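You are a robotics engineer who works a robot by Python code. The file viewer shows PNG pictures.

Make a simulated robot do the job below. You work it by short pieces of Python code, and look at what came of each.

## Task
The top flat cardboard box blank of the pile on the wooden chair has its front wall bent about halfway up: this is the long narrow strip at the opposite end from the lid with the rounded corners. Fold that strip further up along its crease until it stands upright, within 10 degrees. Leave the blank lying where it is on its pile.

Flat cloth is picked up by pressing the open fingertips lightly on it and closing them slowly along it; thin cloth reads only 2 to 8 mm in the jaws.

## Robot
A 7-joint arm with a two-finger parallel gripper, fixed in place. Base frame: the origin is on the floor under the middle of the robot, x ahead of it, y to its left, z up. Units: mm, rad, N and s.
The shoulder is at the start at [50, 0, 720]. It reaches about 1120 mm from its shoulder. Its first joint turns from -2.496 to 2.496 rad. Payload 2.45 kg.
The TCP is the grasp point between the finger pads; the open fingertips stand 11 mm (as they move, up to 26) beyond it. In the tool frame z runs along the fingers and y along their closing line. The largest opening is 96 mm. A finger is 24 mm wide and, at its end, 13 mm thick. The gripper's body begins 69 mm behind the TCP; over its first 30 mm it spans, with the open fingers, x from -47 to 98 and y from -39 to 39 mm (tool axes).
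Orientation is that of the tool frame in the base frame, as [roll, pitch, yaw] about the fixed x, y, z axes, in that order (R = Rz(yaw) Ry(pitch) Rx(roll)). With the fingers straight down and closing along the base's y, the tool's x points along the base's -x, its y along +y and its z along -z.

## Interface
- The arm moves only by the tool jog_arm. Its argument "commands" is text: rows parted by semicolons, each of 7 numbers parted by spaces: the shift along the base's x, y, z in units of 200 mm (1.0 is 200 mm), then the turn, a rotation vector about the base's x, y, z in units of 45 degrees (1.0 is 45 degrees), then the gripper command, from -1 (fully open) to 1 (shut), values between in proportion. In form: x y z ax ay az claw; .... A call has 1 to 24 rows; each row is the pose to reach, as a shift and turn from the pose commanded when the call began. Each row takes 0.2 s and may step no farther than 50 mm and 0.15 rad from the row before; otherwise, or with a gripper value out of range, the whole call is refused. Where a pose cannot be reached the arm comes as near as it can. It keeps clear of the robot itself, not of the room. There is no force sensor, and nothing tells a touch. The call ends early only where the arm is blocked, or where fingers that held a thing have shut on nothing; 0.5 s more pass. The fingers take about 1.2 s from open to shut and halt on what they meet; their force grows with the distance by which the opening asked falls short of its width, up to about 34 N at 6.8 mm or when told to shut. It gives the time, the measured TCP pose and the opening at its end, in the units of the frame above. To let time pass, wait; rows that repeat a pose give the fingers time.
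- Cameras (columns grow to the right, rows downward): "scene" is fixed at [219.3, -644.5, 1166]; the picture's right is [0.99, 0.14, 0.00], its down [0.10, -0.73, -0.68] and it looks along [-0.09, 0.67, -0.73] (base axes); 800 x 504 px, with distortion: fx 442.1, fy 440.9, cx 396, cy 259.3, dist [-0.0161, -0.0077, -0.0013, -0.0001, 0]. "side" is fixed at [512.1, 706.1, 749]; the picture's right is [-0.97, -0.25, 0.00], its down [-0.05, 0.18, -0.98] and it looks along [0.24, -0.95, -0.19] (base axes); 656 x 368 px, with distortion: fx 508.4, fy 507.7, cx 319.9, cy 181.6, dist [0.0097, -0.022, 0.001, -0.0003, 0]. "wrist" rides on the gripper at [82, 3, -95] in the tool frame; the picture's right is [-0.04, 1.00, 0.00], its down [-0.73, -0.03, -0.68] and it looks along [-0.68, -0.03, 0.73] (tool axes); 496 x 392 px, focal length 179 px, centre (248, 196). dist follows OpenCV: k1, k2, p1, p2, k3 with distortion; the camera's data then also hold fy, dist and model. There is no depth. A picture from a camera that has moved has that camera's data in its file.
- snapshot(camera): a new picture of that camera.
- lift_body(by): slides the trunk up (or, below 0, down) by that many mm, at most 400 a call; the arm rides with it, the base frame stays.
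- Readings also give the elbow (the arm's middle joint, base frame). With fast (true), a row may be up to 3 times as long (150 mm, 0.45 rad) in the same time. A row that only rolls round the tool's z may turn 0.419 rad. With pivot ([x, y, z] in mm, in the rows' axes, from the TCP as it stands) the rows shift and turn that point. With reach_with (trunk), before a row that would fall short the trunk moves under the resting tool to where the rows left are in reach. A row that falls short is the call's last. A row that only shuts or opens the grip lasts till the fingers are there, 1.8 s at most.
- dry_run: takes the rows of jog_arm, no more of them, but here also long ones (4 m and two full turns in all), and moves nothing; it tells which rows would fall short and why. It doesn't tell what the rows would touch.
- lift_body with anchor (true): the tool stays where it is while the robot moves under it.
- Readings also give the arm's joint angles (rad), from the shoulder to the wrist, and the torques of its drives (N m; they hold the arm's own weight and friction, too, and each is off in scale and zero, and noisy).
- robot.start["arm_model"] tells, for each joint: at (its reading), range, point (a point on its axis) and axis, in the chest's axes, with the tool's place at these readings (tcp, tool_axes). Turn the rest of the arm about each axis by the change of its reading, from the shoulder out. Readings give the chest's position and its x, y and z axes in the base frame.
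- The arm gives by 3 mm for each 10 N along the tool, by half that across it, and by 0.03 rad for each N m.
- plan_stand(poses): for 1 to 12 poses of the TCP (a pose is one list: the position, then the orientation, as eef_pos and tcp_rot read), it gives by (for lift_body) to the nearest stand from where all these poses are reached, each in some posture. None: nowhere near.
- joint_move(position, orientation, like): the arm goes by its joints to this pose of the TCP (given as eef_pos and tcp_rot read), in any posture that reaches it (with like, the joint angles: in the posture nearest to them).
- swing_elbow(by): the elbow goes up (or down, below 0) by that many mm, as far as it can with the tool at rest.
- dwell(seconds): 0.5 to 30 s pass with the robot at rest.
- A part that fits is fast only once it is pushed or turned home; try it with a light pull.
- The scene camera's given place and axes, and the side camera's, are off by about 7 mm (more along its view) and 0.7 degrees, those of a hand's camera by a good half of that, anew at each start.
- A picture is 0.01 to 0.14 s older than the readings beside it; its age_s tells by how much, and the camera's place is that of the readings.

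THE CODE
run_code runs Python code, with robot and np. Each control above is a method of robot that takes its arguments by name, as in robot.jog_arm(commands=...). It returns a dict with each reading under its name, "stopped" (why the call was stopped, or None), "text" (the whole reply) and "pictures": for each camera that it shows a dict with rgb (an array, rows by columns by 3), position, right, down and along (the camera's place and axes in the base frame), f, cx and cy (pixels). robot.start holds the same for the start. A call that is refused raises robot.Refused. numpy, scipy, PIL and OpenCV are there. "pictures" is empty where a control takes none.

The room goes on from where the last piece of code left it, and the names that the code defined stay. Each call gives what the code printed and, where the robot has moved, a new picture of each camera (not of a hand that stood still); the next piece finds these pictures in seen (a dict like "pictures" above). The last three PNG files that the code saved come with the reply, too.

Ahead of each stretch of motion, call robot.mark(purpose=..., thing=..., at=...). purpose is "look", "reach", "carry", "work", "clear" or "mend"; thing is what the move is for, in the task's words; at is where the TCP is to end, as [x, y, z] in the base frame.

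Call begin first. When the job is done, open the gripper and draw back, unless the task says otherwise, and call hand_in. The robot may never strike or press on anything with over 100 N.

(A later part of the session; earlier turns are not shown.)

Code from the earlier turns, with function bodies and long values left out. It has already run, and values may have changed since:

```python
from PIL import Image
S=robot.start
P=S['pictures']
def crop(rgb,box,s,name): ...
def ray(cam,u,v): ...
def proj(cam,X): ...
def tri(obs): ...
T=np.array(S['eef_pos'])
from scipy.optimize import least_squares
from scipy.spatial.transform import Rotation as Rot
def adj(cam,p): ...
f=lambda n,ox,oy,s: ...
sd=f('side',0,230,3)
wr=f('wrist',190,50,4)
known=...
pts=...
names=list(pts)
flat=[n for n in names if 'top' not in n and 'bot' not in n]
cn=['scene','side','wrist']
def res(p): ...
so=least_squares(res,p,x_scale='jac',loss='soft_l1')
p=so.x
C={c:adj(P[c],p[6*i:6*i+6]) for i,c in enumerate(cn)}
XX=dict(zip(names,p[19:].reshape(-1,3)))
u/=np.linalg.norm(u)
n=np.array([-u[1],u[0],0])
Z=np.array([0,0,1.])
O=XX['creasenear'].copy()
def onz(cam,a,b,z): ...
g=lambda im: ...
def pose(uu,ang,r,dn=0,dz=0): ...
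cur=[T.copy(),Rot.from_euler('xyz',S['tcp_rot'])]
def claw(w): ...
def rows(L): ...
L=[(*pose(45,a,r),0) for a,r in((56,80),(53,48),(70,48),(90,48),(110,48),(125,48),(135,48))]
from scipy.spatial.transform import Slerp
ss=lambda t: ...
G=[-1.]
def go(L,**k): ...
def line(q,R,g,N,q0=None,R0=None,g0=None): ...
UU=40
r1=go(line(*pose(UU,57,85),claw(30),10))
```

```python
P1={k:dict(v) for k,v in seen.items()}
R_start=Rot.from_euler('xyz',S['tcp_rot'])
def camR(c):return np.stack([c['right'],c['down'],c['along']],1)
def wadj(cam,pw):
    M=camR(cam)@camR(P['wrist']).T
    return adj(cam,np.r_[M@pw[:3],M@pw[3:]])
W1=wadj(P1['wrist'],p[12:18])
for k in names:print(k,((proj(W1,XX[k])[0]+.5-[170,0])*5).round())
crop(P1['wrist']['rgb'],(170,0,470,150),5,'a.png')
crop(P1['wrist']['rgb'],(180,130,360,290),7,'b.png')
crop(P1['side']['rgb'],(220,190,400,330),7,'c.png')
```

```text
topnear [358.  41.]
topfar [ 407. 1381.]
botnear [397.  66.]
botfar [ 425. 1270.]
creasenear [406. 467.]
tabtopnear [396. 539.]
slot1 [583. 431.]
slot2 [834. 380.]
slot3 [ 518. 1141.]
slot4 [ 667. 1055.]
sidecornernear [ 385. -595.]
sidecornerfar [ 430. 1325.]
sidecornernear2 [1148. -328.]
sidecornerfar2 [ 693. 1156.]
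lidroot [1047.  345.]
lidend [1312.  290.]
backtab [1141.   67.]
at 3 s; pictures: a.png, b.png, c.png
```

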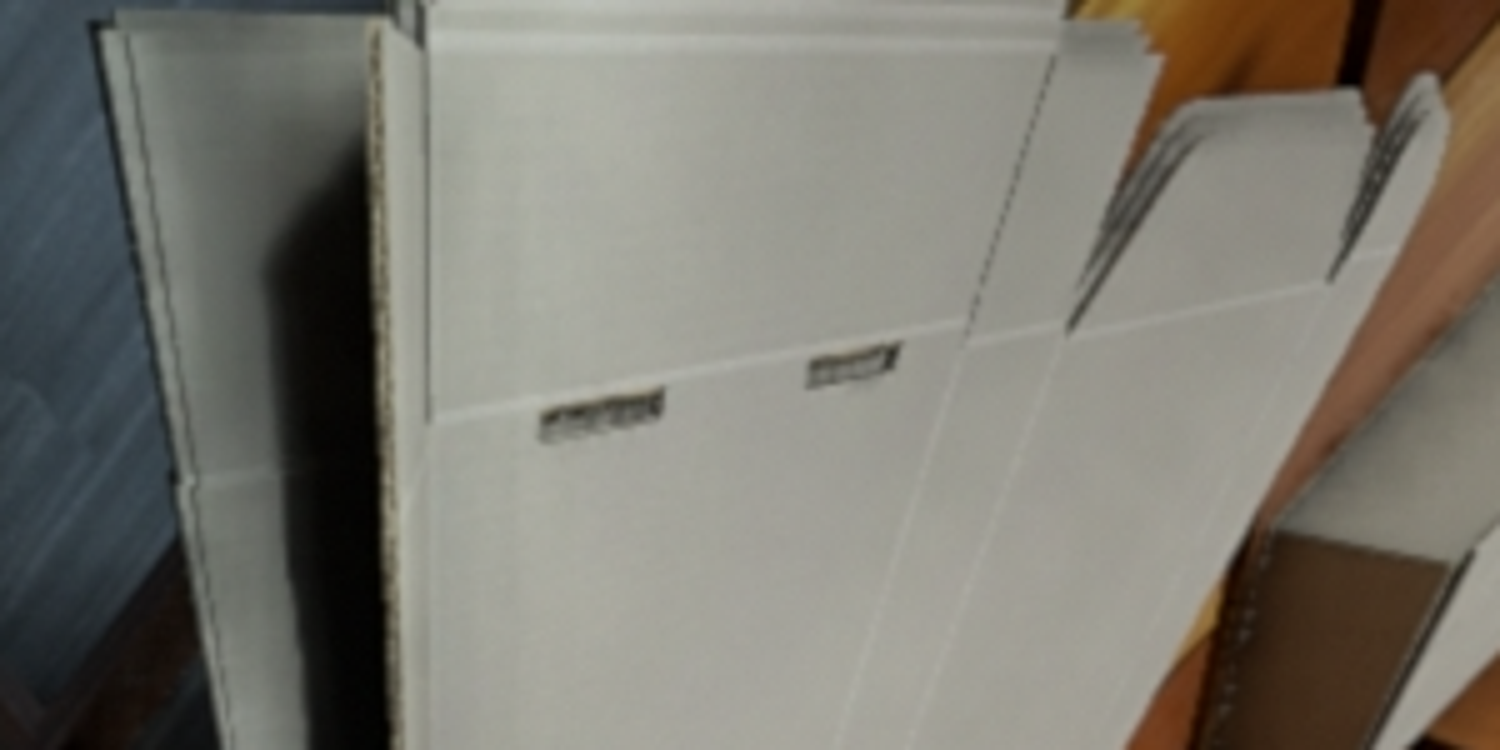

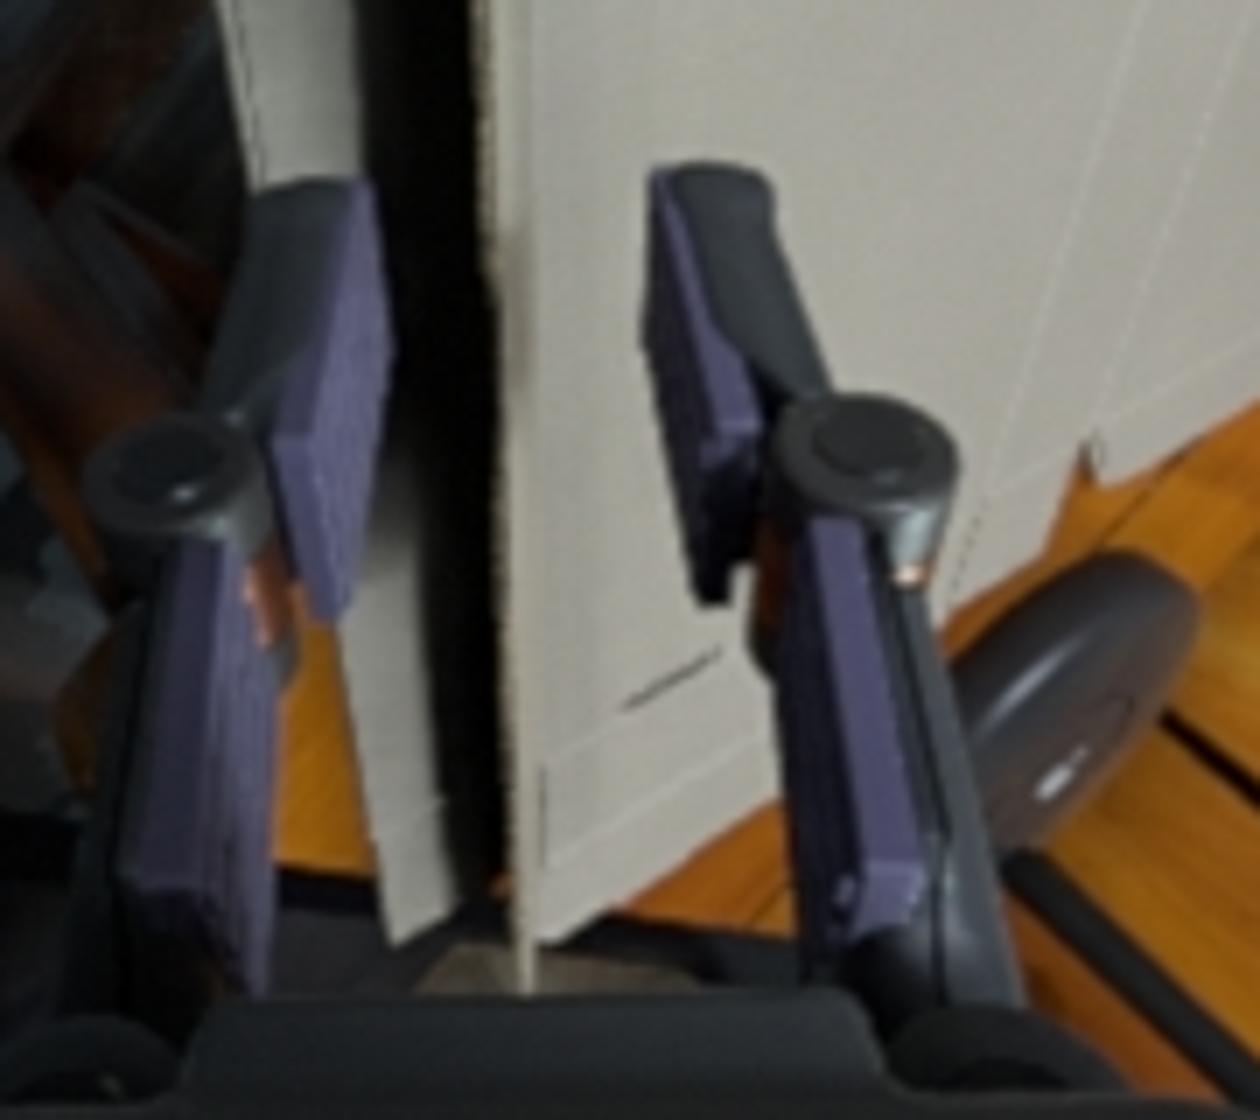

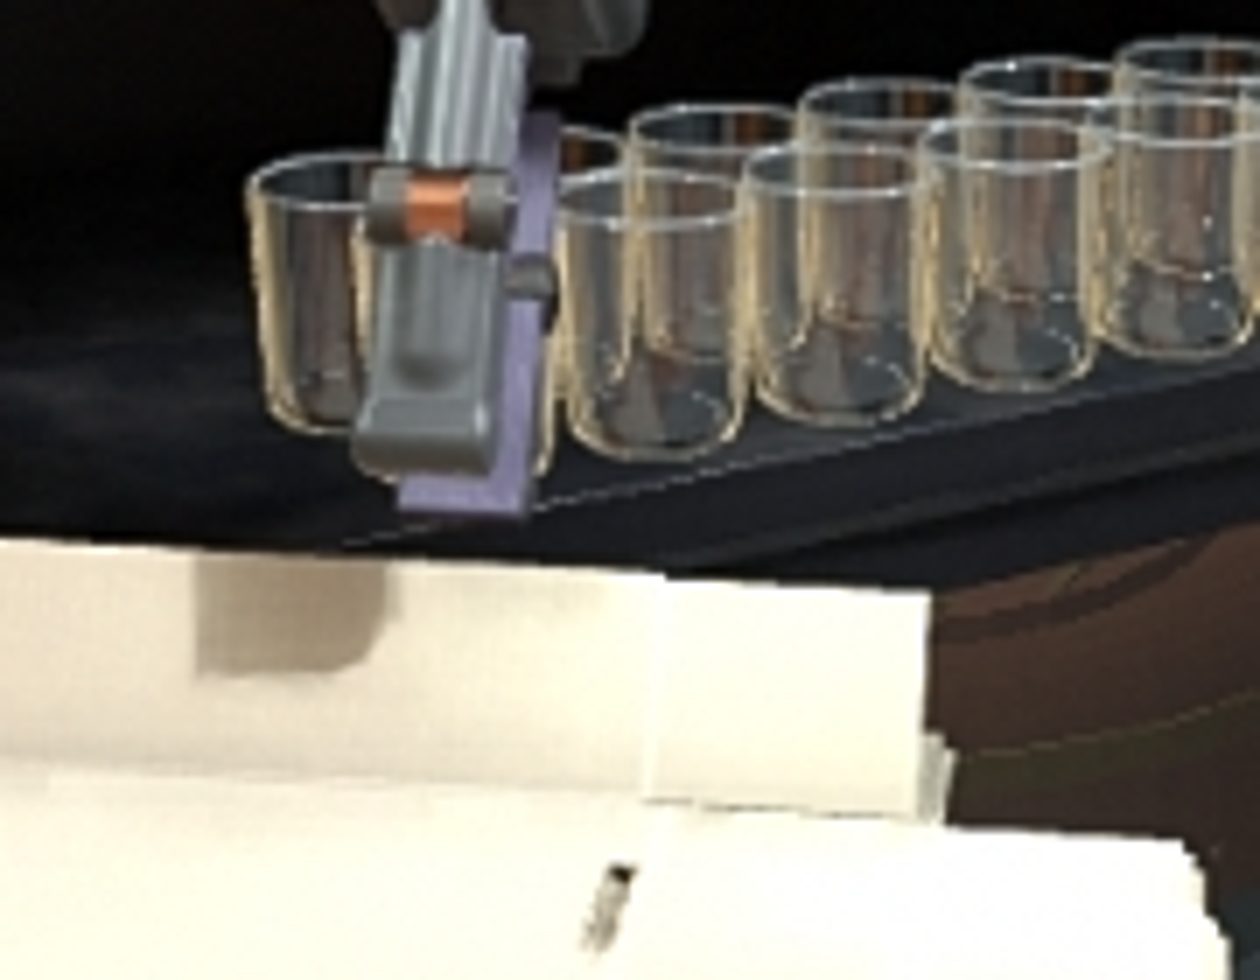

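```python
wa=f('w1',170,0,5);wb=f('w1',180,130,7);sd3=f('side',220,190,7)
for k,o in dict(topnear=wa(384,22),botnear=wa(417,46),slot1=wa(602,414),slot2=wa(853,365),lidroot=wa(1068,334),lidend=wa(1328,284),backtab=wa(1162,55),slot3=wb(672,681),sidecornerfar=wb(545,947),tabtopnear=wa(396,515)).items():
    pts[k]=[x for x in pts[k] if x[0]!='w1']+[o]
T1=np.array(r1['eef_pos']);R1=Rot.from_euler('xyz',r1['tcp_rot'])
kn1=[((11,-15),wb(368,180)),((11,15),wb(652,172)),((-11,-15),wb(396,355)),((-11,15),wb(642,338)),((0,-15),sd3(463,514))]
def cams(p):
    C={c:adj(P[c],p[6*i:6*i+6]) for i,c in enumerate(cn)};C['w1']=wadj(P1['wrist'],p[12:18]);return C
def res2(p):
    C=cams(p);X=p[19:-1].reshape(-1,3);r=[]
    for i,c in enumerate(cn):
        s=.55 if c=='wrist' else 1
        r+=list(p[6*i:6*i+3]/(6*s))+list(p[6*i+3:6*i+6]/(np.radians(.6)*s))
    for Xk,(c,uv) in known:r+=list((proj(C[c],Xk)[0]-uv)/(1.5 if c=='wrist' else .8))
    for xy,(c,uv) in kn1:r+=list((proj(C[c],T1+R1.apply([*xy,p[-1]]))[0]-uv)/(1.2 if c=='w1' else .8))
    for nn,x in zip(names,X):
        for c,uv in pts[nn]:r+=list((proj(C[c],x)[0]-uv)/.6)
        if nn in flat:r.append((x[2]-p[18])/1.)
    return np.array(r)
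so=least_squares(res2,np.r_[p,24],x_scale='jac',loss='soft_l1');p2=so.x
print(so.cost,p2[:18].reshape(3,6).round(4),p2[18],'tip',p2[-1])
C=cams(p2);XX=dict(zip(names,p2[19:-1].reshape(-1,3)))
loc=lambda X:np.array([(X-O)@a for a in(u,n,Z)])
for k in names:print(k,loc(XX[k]).round(1),[(proj(C[c],XX[k])[0]-uv).round(1).tolist() for c,uv in pts[k]])
for xy,(c,uv) in kn1:print((proj(C[c],T1+R1.apply([*xy,p2[-1]]))[0]-uv).round(1))
```

```text
28.521491657326848 [[ 6.00330e+00  1.11973e+01 -1.07506e+01  1.35000e-02 -1.70000e-03
  -2.20000e-03]
 [ 4.24990e+00 -1.10306e+01 -5.93560e+00  1.02000e-02  3.20000e-03
   9.70000e-03]
 [ 1.43570e+00 -4.31920e+00 -1.50150e+00 -3.00000e-04 -1.30000e-03
  -8.00000e-04]] 466.24720623145527 tip 26.33216050864464
topnear [-49.5 -25.7  36.8] [[-0.6, -0.0], [0.3, 0.2], [-0.1, -0.2]]
topfar [268.6 -29.1  35.1] [[-0.0, -0.0], [-0.0, -0.0]]
botnear [-50.2   0.    4.7] [[-0.6, -0.3], [0.1, -1.4], [-0.0, -0.0]]
botfar [267.7  -0.5   4.5] [[-0.1, -0.2], [-0.0, -1.0]]
creasenear [-1.6  0.1  4.4] [[0.3, 0.3], [-0.0, 0.9]]
tabtopnear [ -3.  -25.4  35.8] [[1.3, 1.2], [-0.9, 0.4], [0.3, 0.2]]
slot1 [-1.8 41.4  4.2] [[0.2, -0.1], [0.2, -0.4], [-0.2, -0.1], [-0.1, 0.4]]
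slot2 [ -1.4 114.9   4.4] [[0.3, -0.0], [0.4, -0.1], [-0.1, 0.4], [-0.0, 0.4]]
slot3 [219.3  41.7   4.3] [[-0.1, 0.0], [-0.0, 0.0], [-0.5, -0.2], [-0.3, 0.2]]
slot4 [219.8 114.8   4.6] [[0.0, 0.0], [0.3, -0.1], [0.1, 0.4]]
sidecornernear [-97.7   1.4   3.4] [[0.3, -0.1], [0.1, -0.0], [1.9, -0.2]]
sidecornerfar [314.6   1.7   4.1] [[0.1, -0.2], [0.7, 0.6], [0.1, -0.0], [-0.4, -0.4]]
sidecornernear2 [-96.1 152.7   4. ] [[-0.0, -0.3], [1.0, -0.2]]
sidecornerfar2 [317.2 155.2   4. ] [[-0.1, 0.3], [-0.2, -0.1]]
lidroot [  0.9 200.9   4.7] [[0.2, -0.2], [0.3, -0.1], [-0.4, -0.1]]
lidend [  2.7 356.7   4.2] [[-0.0, 0.1], [-0.0, -0.2], [-0.1, -0.2]]
backtab [-49.3 197.    4.2] [[0.0, 0.3], [-0.2, -0.0], [-0.1, -0.1]]
[0.4 0.8]
[-0.6  0.5]
[-1.  -1.1]
[-0.5  0.2]
[-0.4  0.1]
at 3 s; pictures: none, as the robot has not moved
```

```python
O=O-0.5*n;O[2]=465.6
RR=49.5
bias=np.array([-0.7,-0.3,1.0])
def cp(a,r=RR,**k):
    q,R=pose(UU,a,r,**k);return q+bias,R
q,R=cp(52.5)
L=line(q,R,claw(17),5)+[(q,R,1.)]
r2=go(L)
P2={k:dict(v) for k,v in r2['pictures'].items()}
print(P2.keys())
```

```text
time_s: 4.8
eef_pos: [724.2, 96.2, 506.8]
tcp_rot: [2.487, -0.005, -3.018]
width: 1.4
joint angles: [-0.232, 0.555, 0.243, 0.073, 0.644, 0.499, -0.527]
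joint torques: [1.6, -13.74, -0.02, -0.81, 1.09, 0.25, 0.04]
elbow: [547.7, -34.3, 828.8]
joints allow a turn about the tool's z of: [3.491, -2.443]
trunk travel left (down, up): [-380.0, 260.0]
chest position: [0.1, 0.4, 804.5]
chest axes: [[1.0, 0.0, 0.0], [0.0, 1.0, -0.0001], [0.0, 0.0001, 1.0]]
cmd [723.3  96.6 505.9] [ 2.487  0.    -3.019]
dict_keys([])
at 5 s; pictures: scene, wrist, side
```

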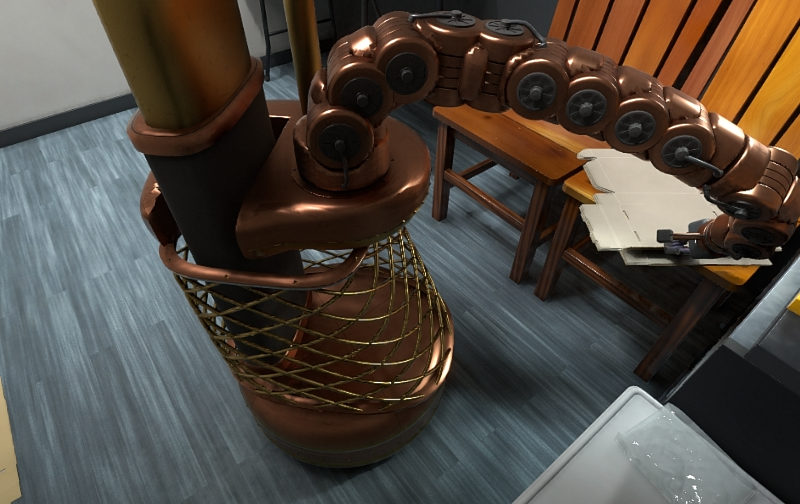

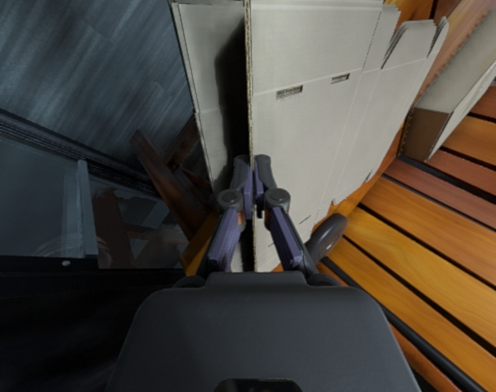

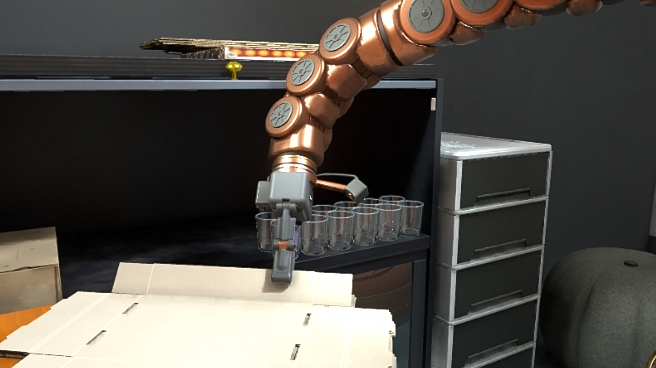

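```python
P2={k:dict(v) for k,v in seen.items()}
W2=wadj(P2['wrist'],p2[12:18])
for k in ('slot1','slot2','lidroot','lidend','backtab','creasenear'):print(k,((proj(W2,XX[k])[0]+.5-[160,0])*5).round())
crop(P2['wrist']['rgb'],(160,0,460,200),5,'a.png')
crop(P2['side']['rgb'],(220,190,400,330),7,'c.png')
print(loc(np.array(r2['eef_pos'])))
RR=51.2
def arc(a0,a1,N,g=1.,r=RR):
    b=cur[0]-pose(UU,a0,r)[0];L=[]
    for i in range(1,N+1):
        s=ss(i/N);q,R=pose(UU,a0+(a1-a0)*s,r);L.append((q+b*(1-s),R,g))
    return L
print(robot.dry_run(commands=rows(arc(52.5,109,14)))['text'])
```

```text
slot1 [658. 457.]
slot2 [910. 392.]
lidroot [1110.  348.]
lidend [1339.  288.]
backtab [1211.   53.]
creasenear [465. 512.]
[ 40.15146689 -30.8163298   41.2       ]
every row is in reach
at 5 s; pictures: scene, wrist, side, a.png, c.png
```

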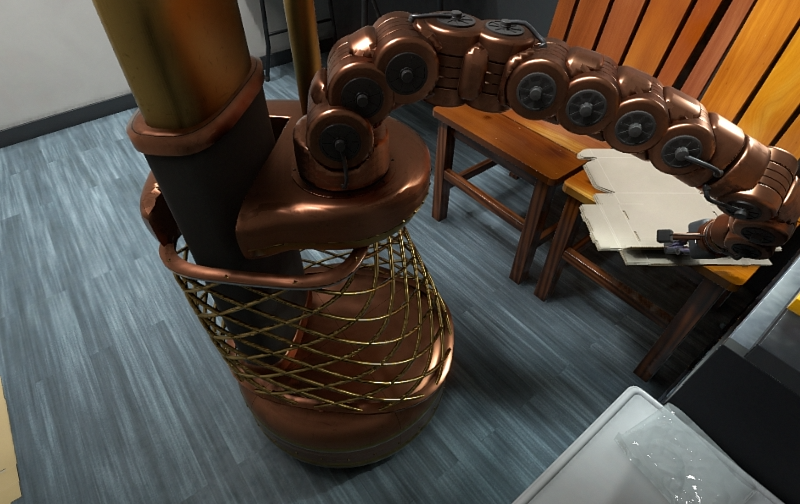

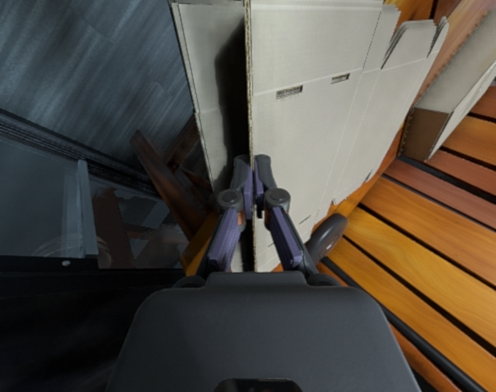

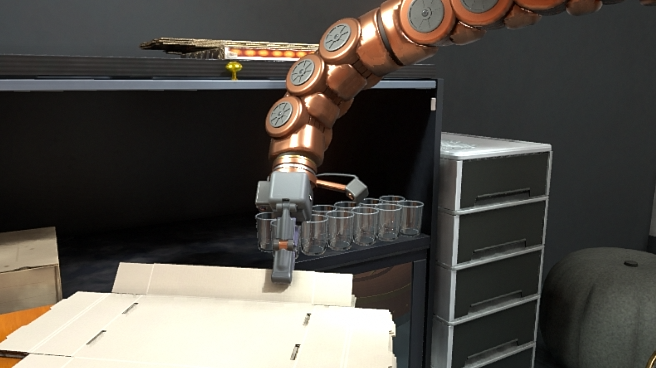

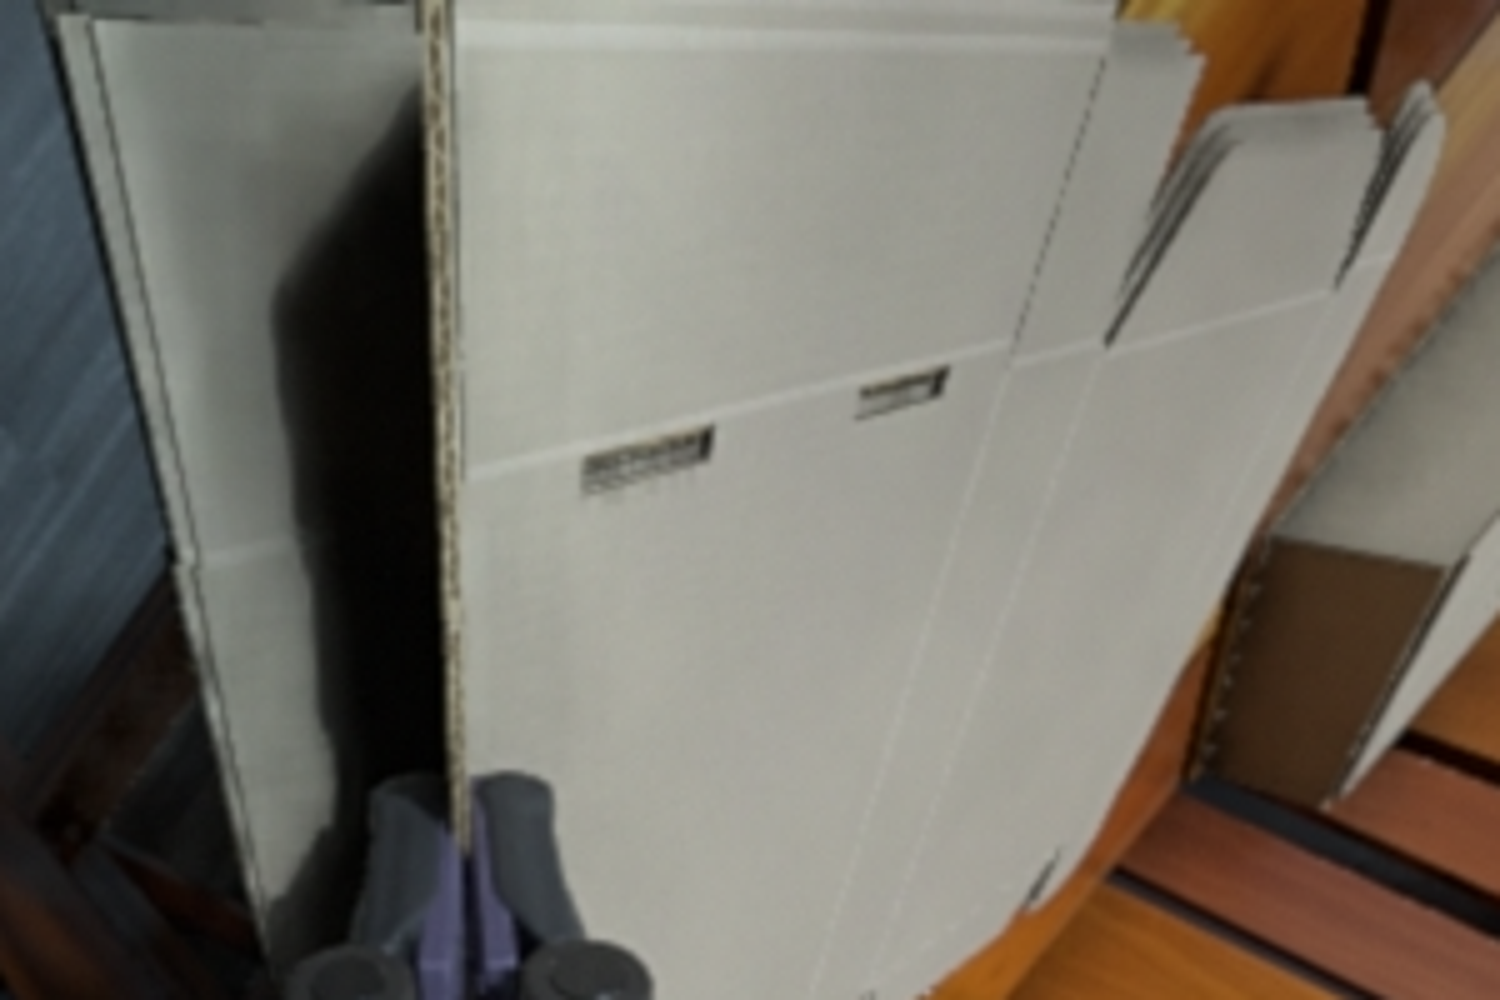

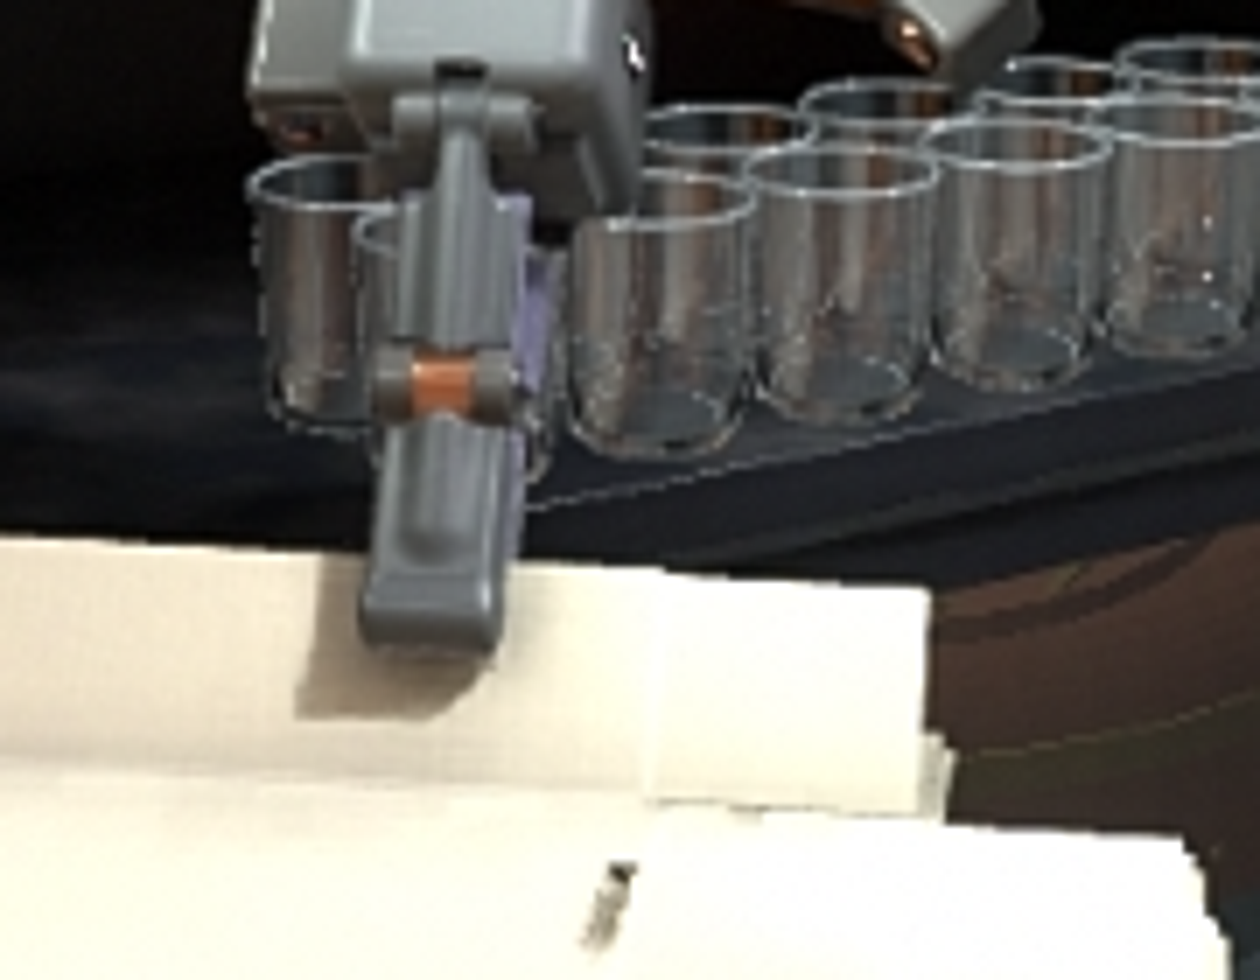

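```python
robot.mark(purpose='work',thing='front wall strip of the top box blank',at=[float(v) for v in pose(UU,109,RR)[0].round()])
r3=go(arc(52.5,109,14))
print(loc(np.array(r3['eef_pos'])))
```

```text
time_s: 7.8
eef_pos: [717.0, 144.5, 515.2]
tcp_rot: [-2.813, -0.005, -3.02]
width: 1.4
joint angles: [-0.485, 0.501, 0.096, 0.122, -0.358, 0.412, 0.302]
joint torques: [0.05, -12.21, -0.54, 4.56, 0.11, -0.16, 0.05]
elbow: [519.2, 180.7, 881.7]
joints allow a turn about the tool's z of: [2.967, -3.316]
trunk travel left (down, up): [-380.0, 260.0]
chest position: [-0.0, 0.4, 804.5]
chest axes: [[1.0, 0.0, 0.0001], [0.0, 1.0, -0.0002], [-0.0001, 0.0002, 1.0]]
cmd [718.2 143.3 514. ] [-2.81   0.    -3.019]
[38.93281514 18.0021594  49.6       ]
at 8 s; pictures: scene, wrist, side
```

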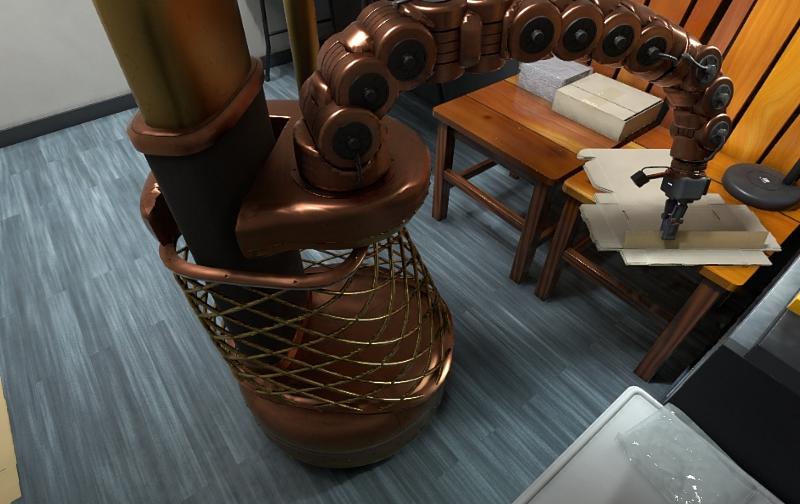

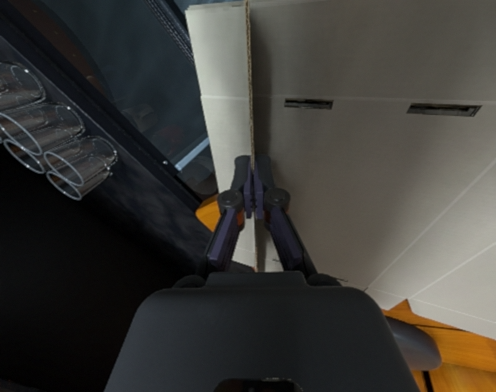

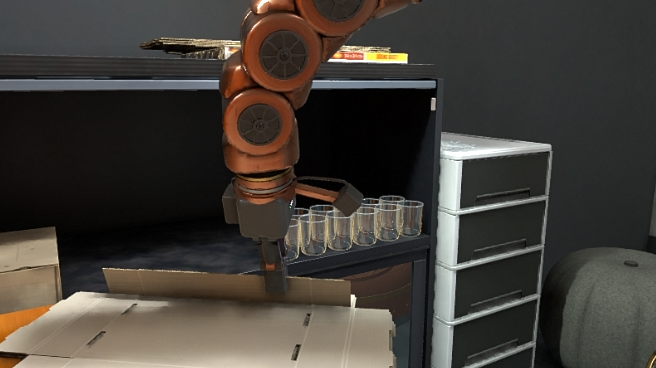

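```python
P3={k:dict(v) for k,v in seen.items()}
robot.mark(purpose='clear',thing='front wall strip of the top box blank',at=[float(v) for v in cur[0].round()])
r4=go([(cur[0],cur[1],claw(46))])
```

```text
time_s: 8.8
eef_pos: [718.4, 145.4, 513.1]
tcp_rot: [-2.809, 0.005, -3.019]
width: 46.1
joint angles: [-0.489, 0.499, 0.098, 0.126, -0.367, 0.407, 0.312]
joint torques: [0.96, -16.02, -1.33, -2.62, -0.18, 0.11, 0.0]
elbow: [520.7, 180.0, 882.7]
joints allow a turn about the tool's z of: [2.967, -3.316]
trunk travel left (down, up): [-380.0, 260.0]
chest position: [0.1, 0.5, 804.5]
chest axes: [[1.0, 0.0, -0.0001], [0.0, 1.0, -0.0002], [0.0001, 0.0002, 1.0]]
cmd [718.2 143.3 514. ] [-2.81   0.    -3.019]
at 9 s; pictures: scene, wrist, side
```

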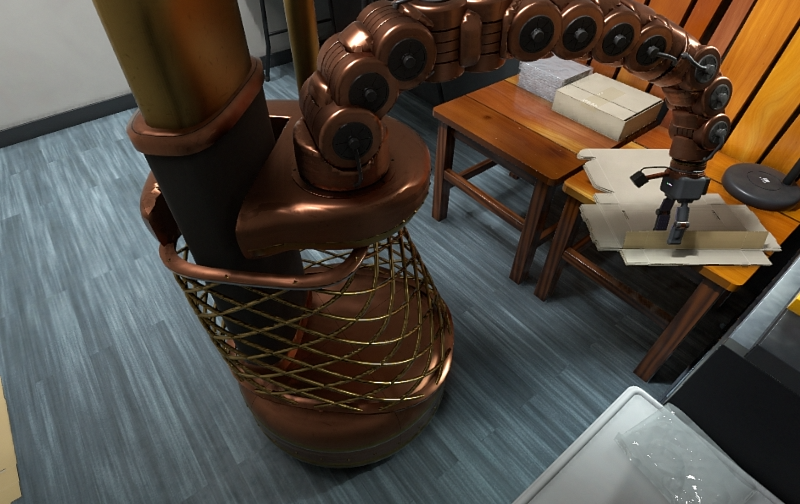

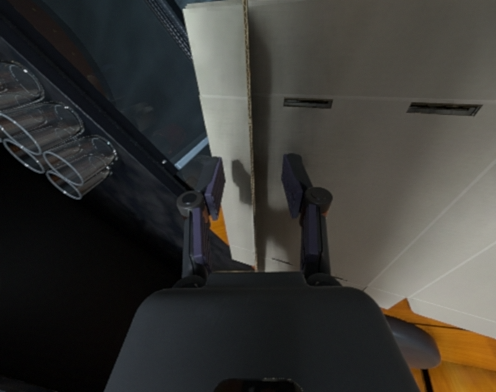

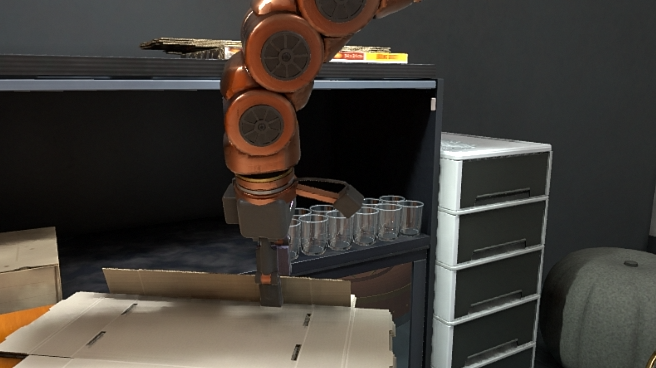

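```python
P4={k:dict(v) for k,v in seen.items()}
def stack(ims,box,s,name):
    a=[np.array(Image.fromarray(i).crop(box).resize(((box[2]-box[0])*s,(box[3]-box[1])*s),Image.BICUBIC)) for i in ims]
    Image.fromarray(np.vstack(a)).save(name)
stack([P4['scene']['rgb'],P3['scene']['rgb'],P['scene']['rgb']],(580,215,790,275),7,'a.png')
stack([P4['side']['rgb'],P3['side']['rgb'],P['side']['rgb']],(60,250,410,330),4,'b.png')
stack([g(P4['wrist']['rgb']),g(P3['wrist']['rgb'])],(170,0,350,120),6,'c.png')
for a in(90,100,108):
  for uu in(-49.8,268):
    X=pose(uu,a,41)[0]
    print(a,uu,((proj(C['scene'],X)[0]+.5-[580,215])*7).round(),((proj(C['side'],X)[0]+.5-[60,250])*4).round())
```

```text
90 -49.8 [344. 143.] [1165.  104.]
90 268 [1352.  154.] [195.  54.]
100 -49.8 [335. 129.] [1163.  114.]
100 268 [1338.  139.] [184.  63.]
108 -49.8 [327. 120.] [1161.  126.]
108 268 [1326.  131.] [175.  74.]
at 9 s; pictures: a.png, b.png, c.png
```

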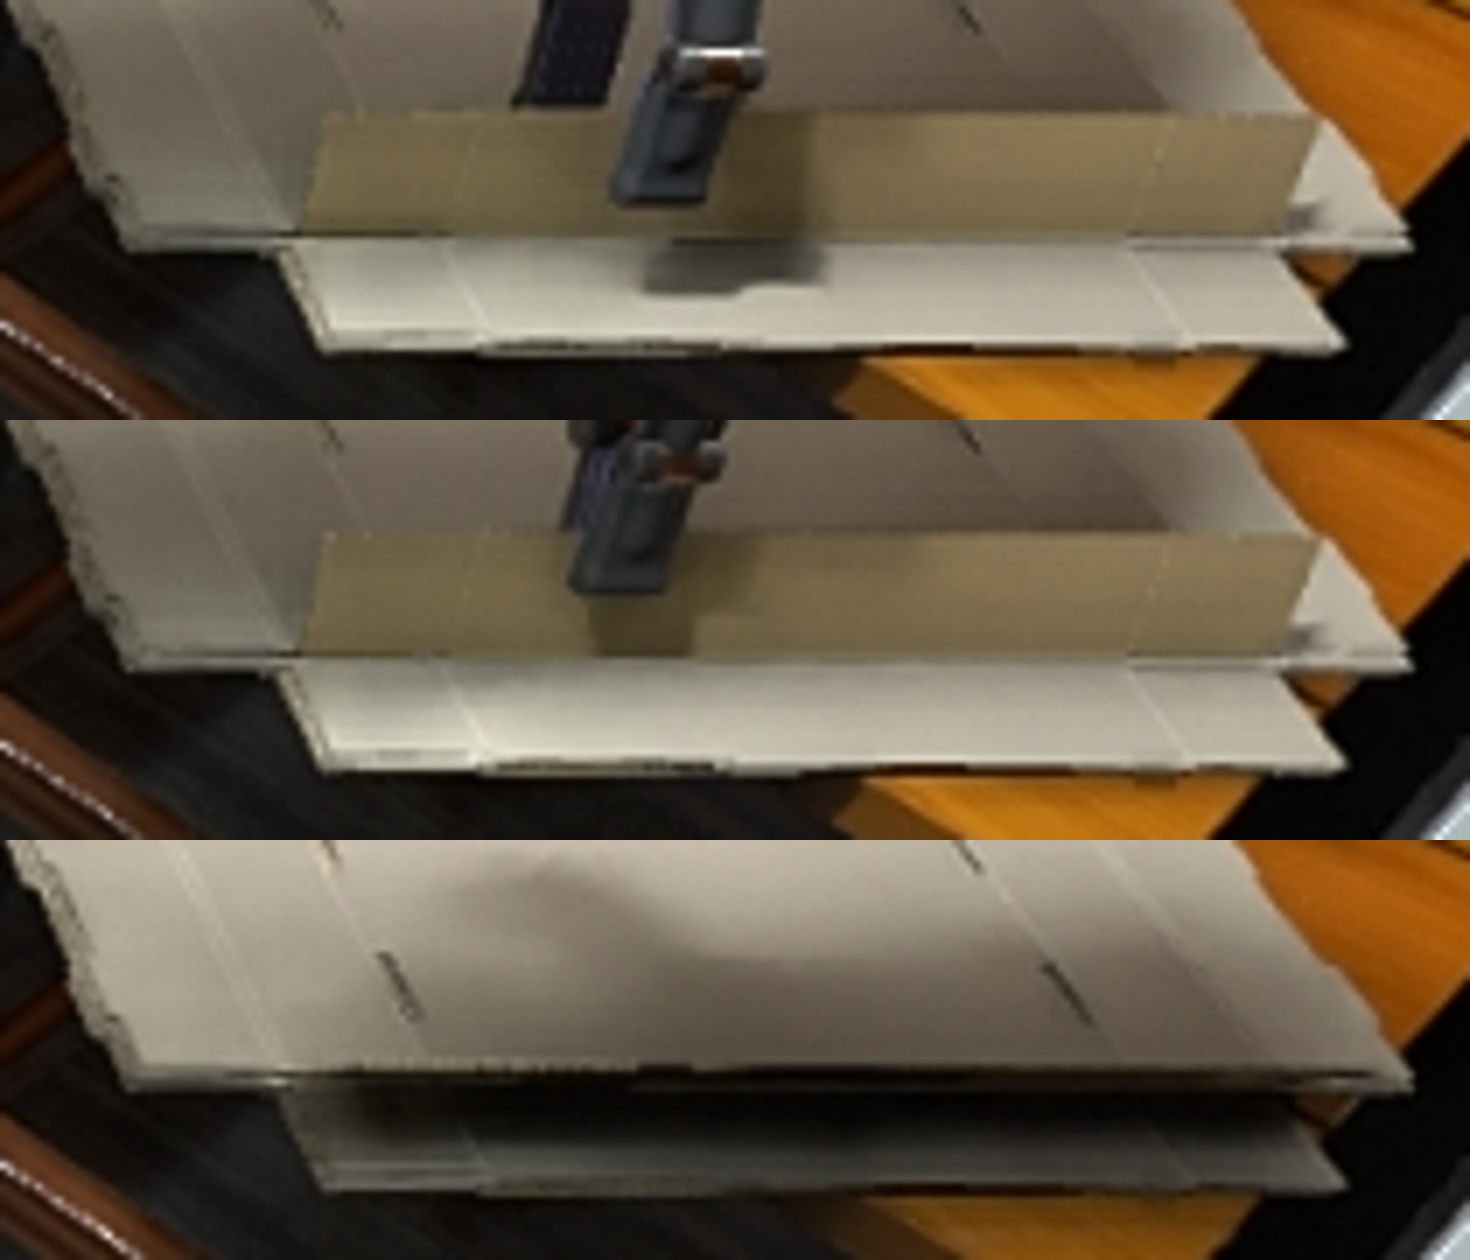

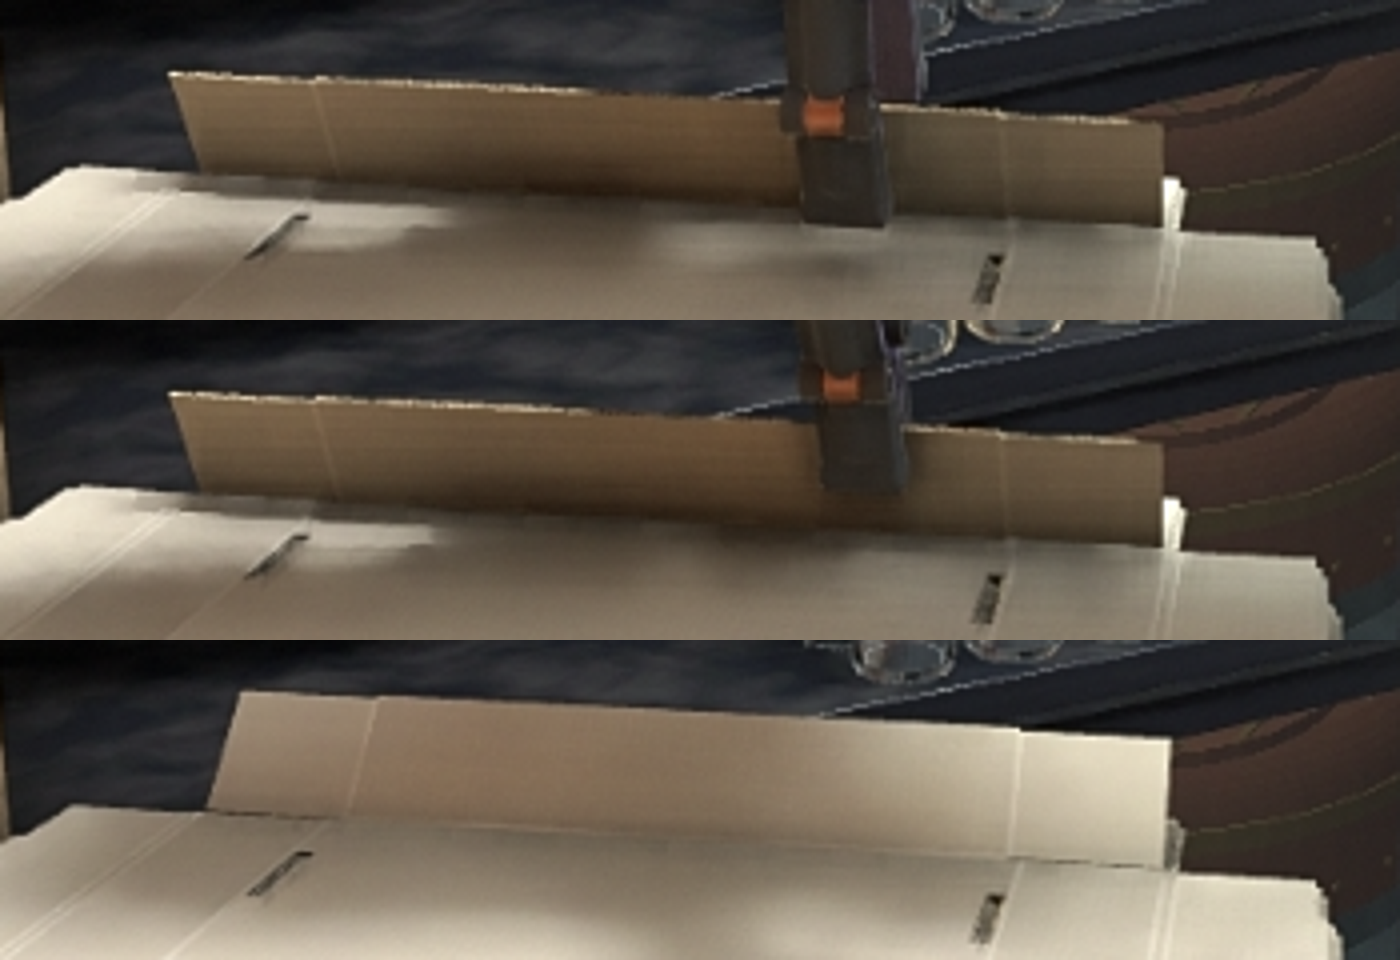

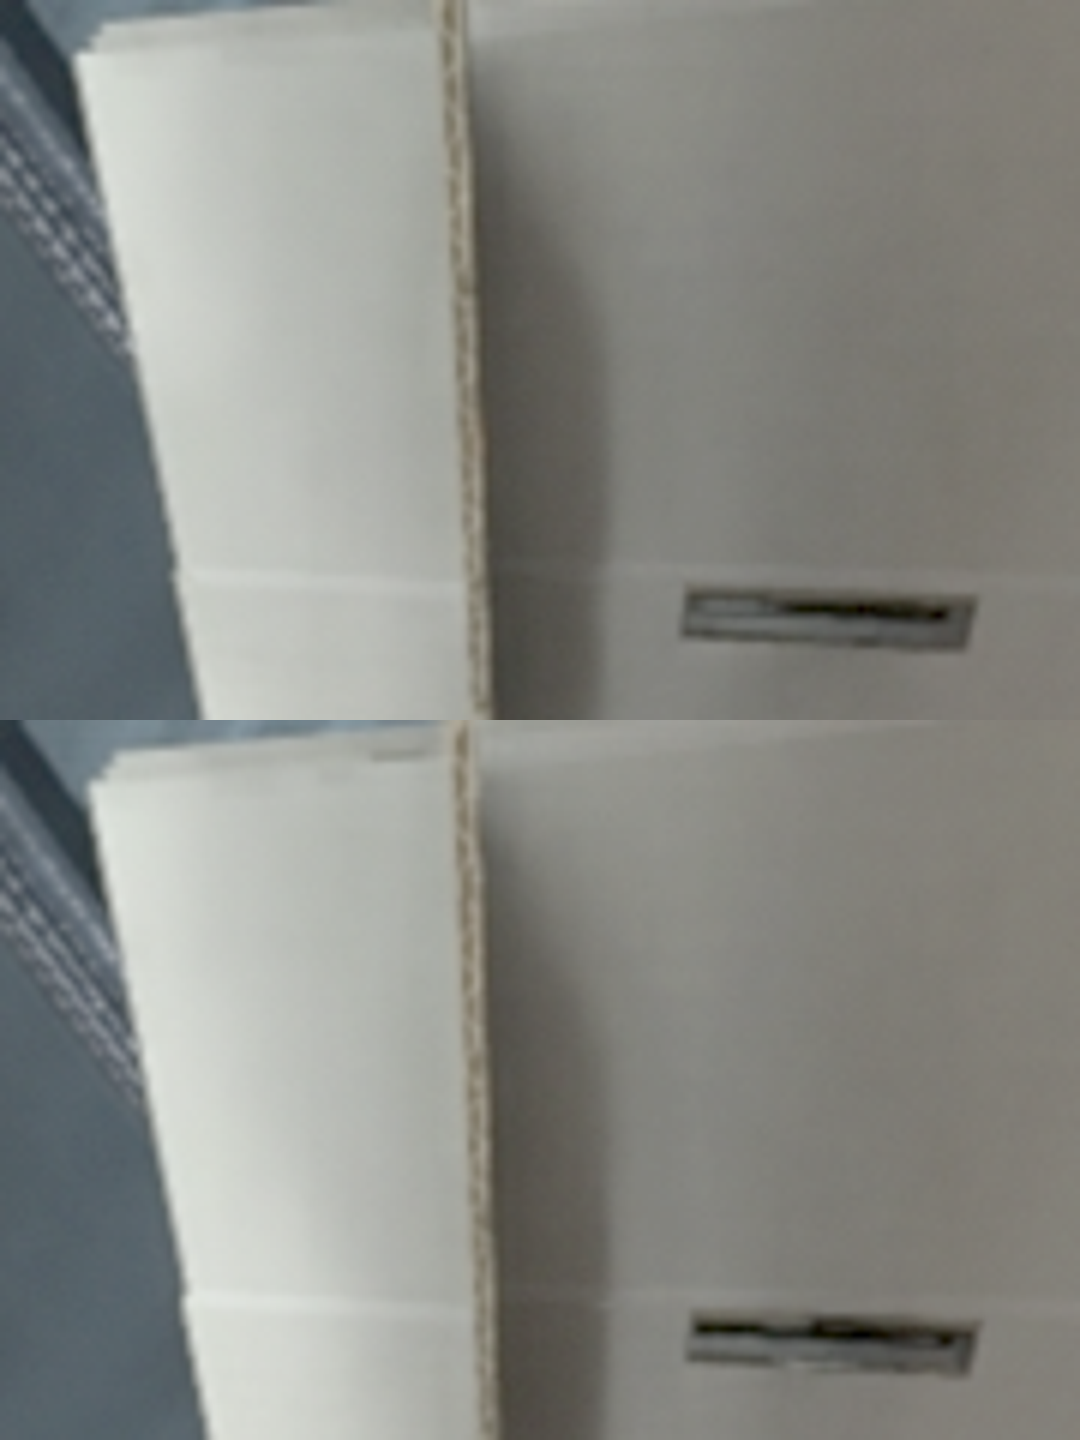

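```python
O=O+0.7*n
robot.mark(purpose='mend',thing='front wall strip of the top box blank',at=[float(v) for v in pose(UU,90,RR)[0].round()])
r5=go([(cur[0],cur[1],1.)]+arc(109,102,3))
print(loc(np.array(r5['eef_pos'])))
```

```text
time_s: 10.6
eef_pos: [718.9, 138.8, 516.2]
tcp_rot: [-2.931, -0.001, -3.015]
width: 1.4
joint angles: [-0.45, 0.483, 0.113, 0.145, -0.26, 0.384, 0.211]
joint torques: [1.02, -16.07, -1.99, -2.0, 0.04, -0.34, 0.05]
elbow: [527.7, 151.6, 896.1]
joints allow a turn about the tool's z of: [2.967, -3.316]
trunk travel left (down, up): [-380.0, 260.0]
chest position: [0.1, 0.4, 804.5]
chest axes: [[1.0, 0.0, 0.0], [0.0, 1.0, -0.0002], [0.0, 0.0002, 1.0]]
cmd [718.9 138.  515.7] [-2.932  0.    -3.019]
[40.11900399 11.41208674 50.6       ]
at 11 s; pictures: scene, wrist, side
```

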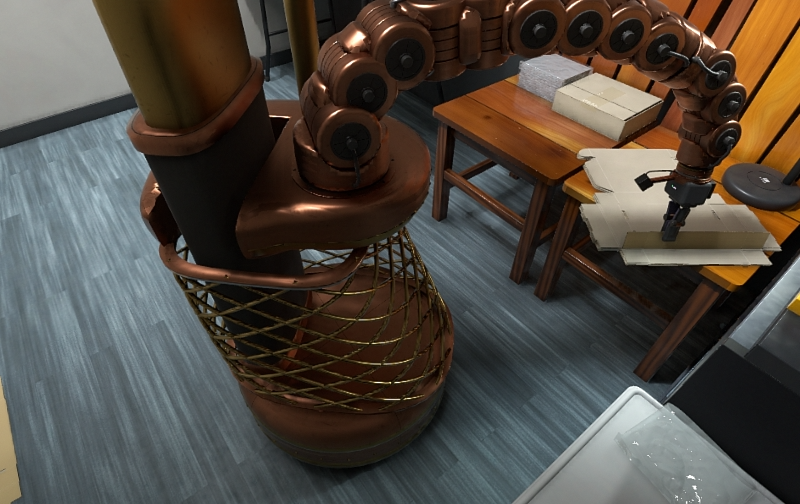

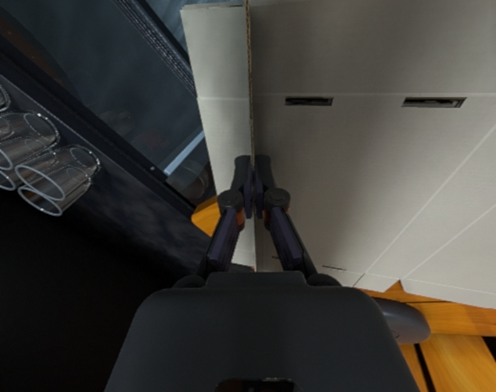

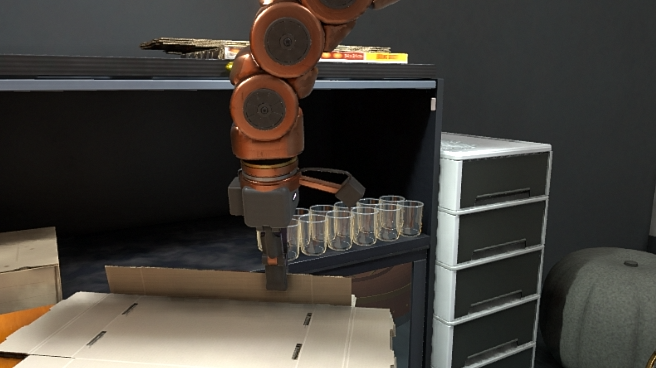

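```python
r6=go(arc(102,90,5,r=50.9))
print(loc(np.array(r6['eef_pos'])))
```

```text
time_s: 11.9
eef_pos: [720.1, 126.6, 516.3]
tcp_rot: [-3.139, 0.002, -3.016]
width: 1.4
joint angles: [-0.386, 0.469, 0.143, 0.161, -0.056, 0.36, 0.002]
joint torques: [0.57, -15.32, -2.2, -1.24, 0.38, -0.09, 0.03]
elbow: [536.5, 104.3, 905.9]
joints allow a turn about the tool's z of: [3.142, -3.316]
trunk travel left (down, up): [-380.0, 260.0]
chest position: [0.1, 0.4, 804.5]
chest axes: [[1.0, 0.0, -0.0001], [0.0, 1.0, -0.0001], [0.0001, 0.0001, 1.0]]
cmd [720.2 127.5 516.5] [-3.142  0.    -3.019]
[39.81286259 -0.84296436 50.7       ]
at 12 s; pictures: scene, wrist, side
```

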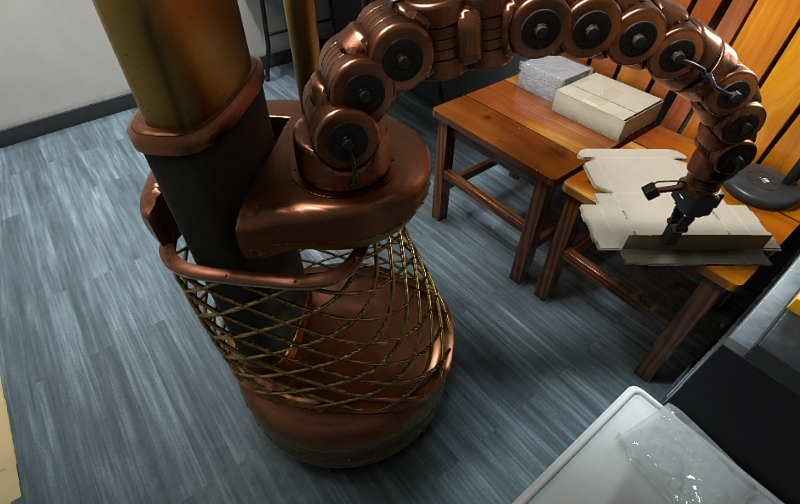

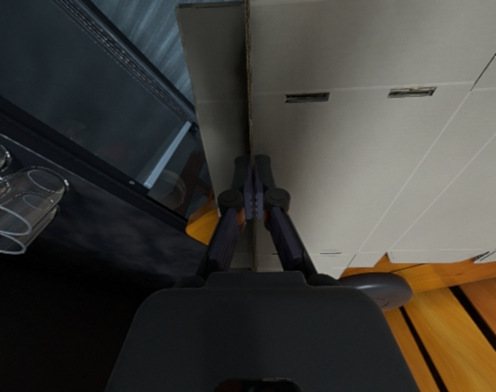

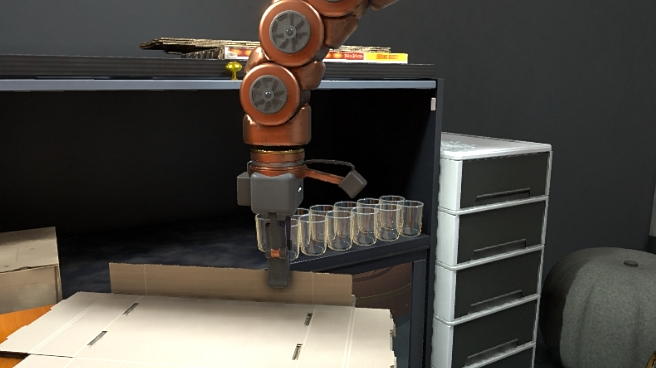

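```python
q=cur[0]+[0,0,120]
robot.mark(purpose='clear',thing='front wall strip of the top box blank',at=[float(v) for v in q.round()])
r7=go([(cur[0],cur[1],claw(30))]+line(q,cur[1],-1.,6,g0=claw(30)))
```

```text
time_s: 14.3
eef_pos: [720.1, 126.3, 636.2]
tcp_rot: [-3.137, -0.005, -3.015]
width: 96.1
joint angles: [-0.367, 0.401, 0.129, 0.166, -0.099, 0.424, 0.03]
joint torques: [0.69, -16.3, -2.83, -3.1, 0.43, -0.02, 0.03]
elbow: [515.6, 97.1, 997.5]
joints allow a turn about the tool's z of: [3.142, -3.316]
trunk travel left (down, up): [-380.0, 260.0]
chest position: [0.2, 0.4, 804.4]
chest axes: [[1.0, 0.0, -0.0001], [0.0, 1.0, -0.0002], [0.0001, 0.0002, 1.0]]
cmd [720.2 127.5 636.5] [-3.142  0.    -3.019]
at 14 s; pictures: scene, wrist, side
```

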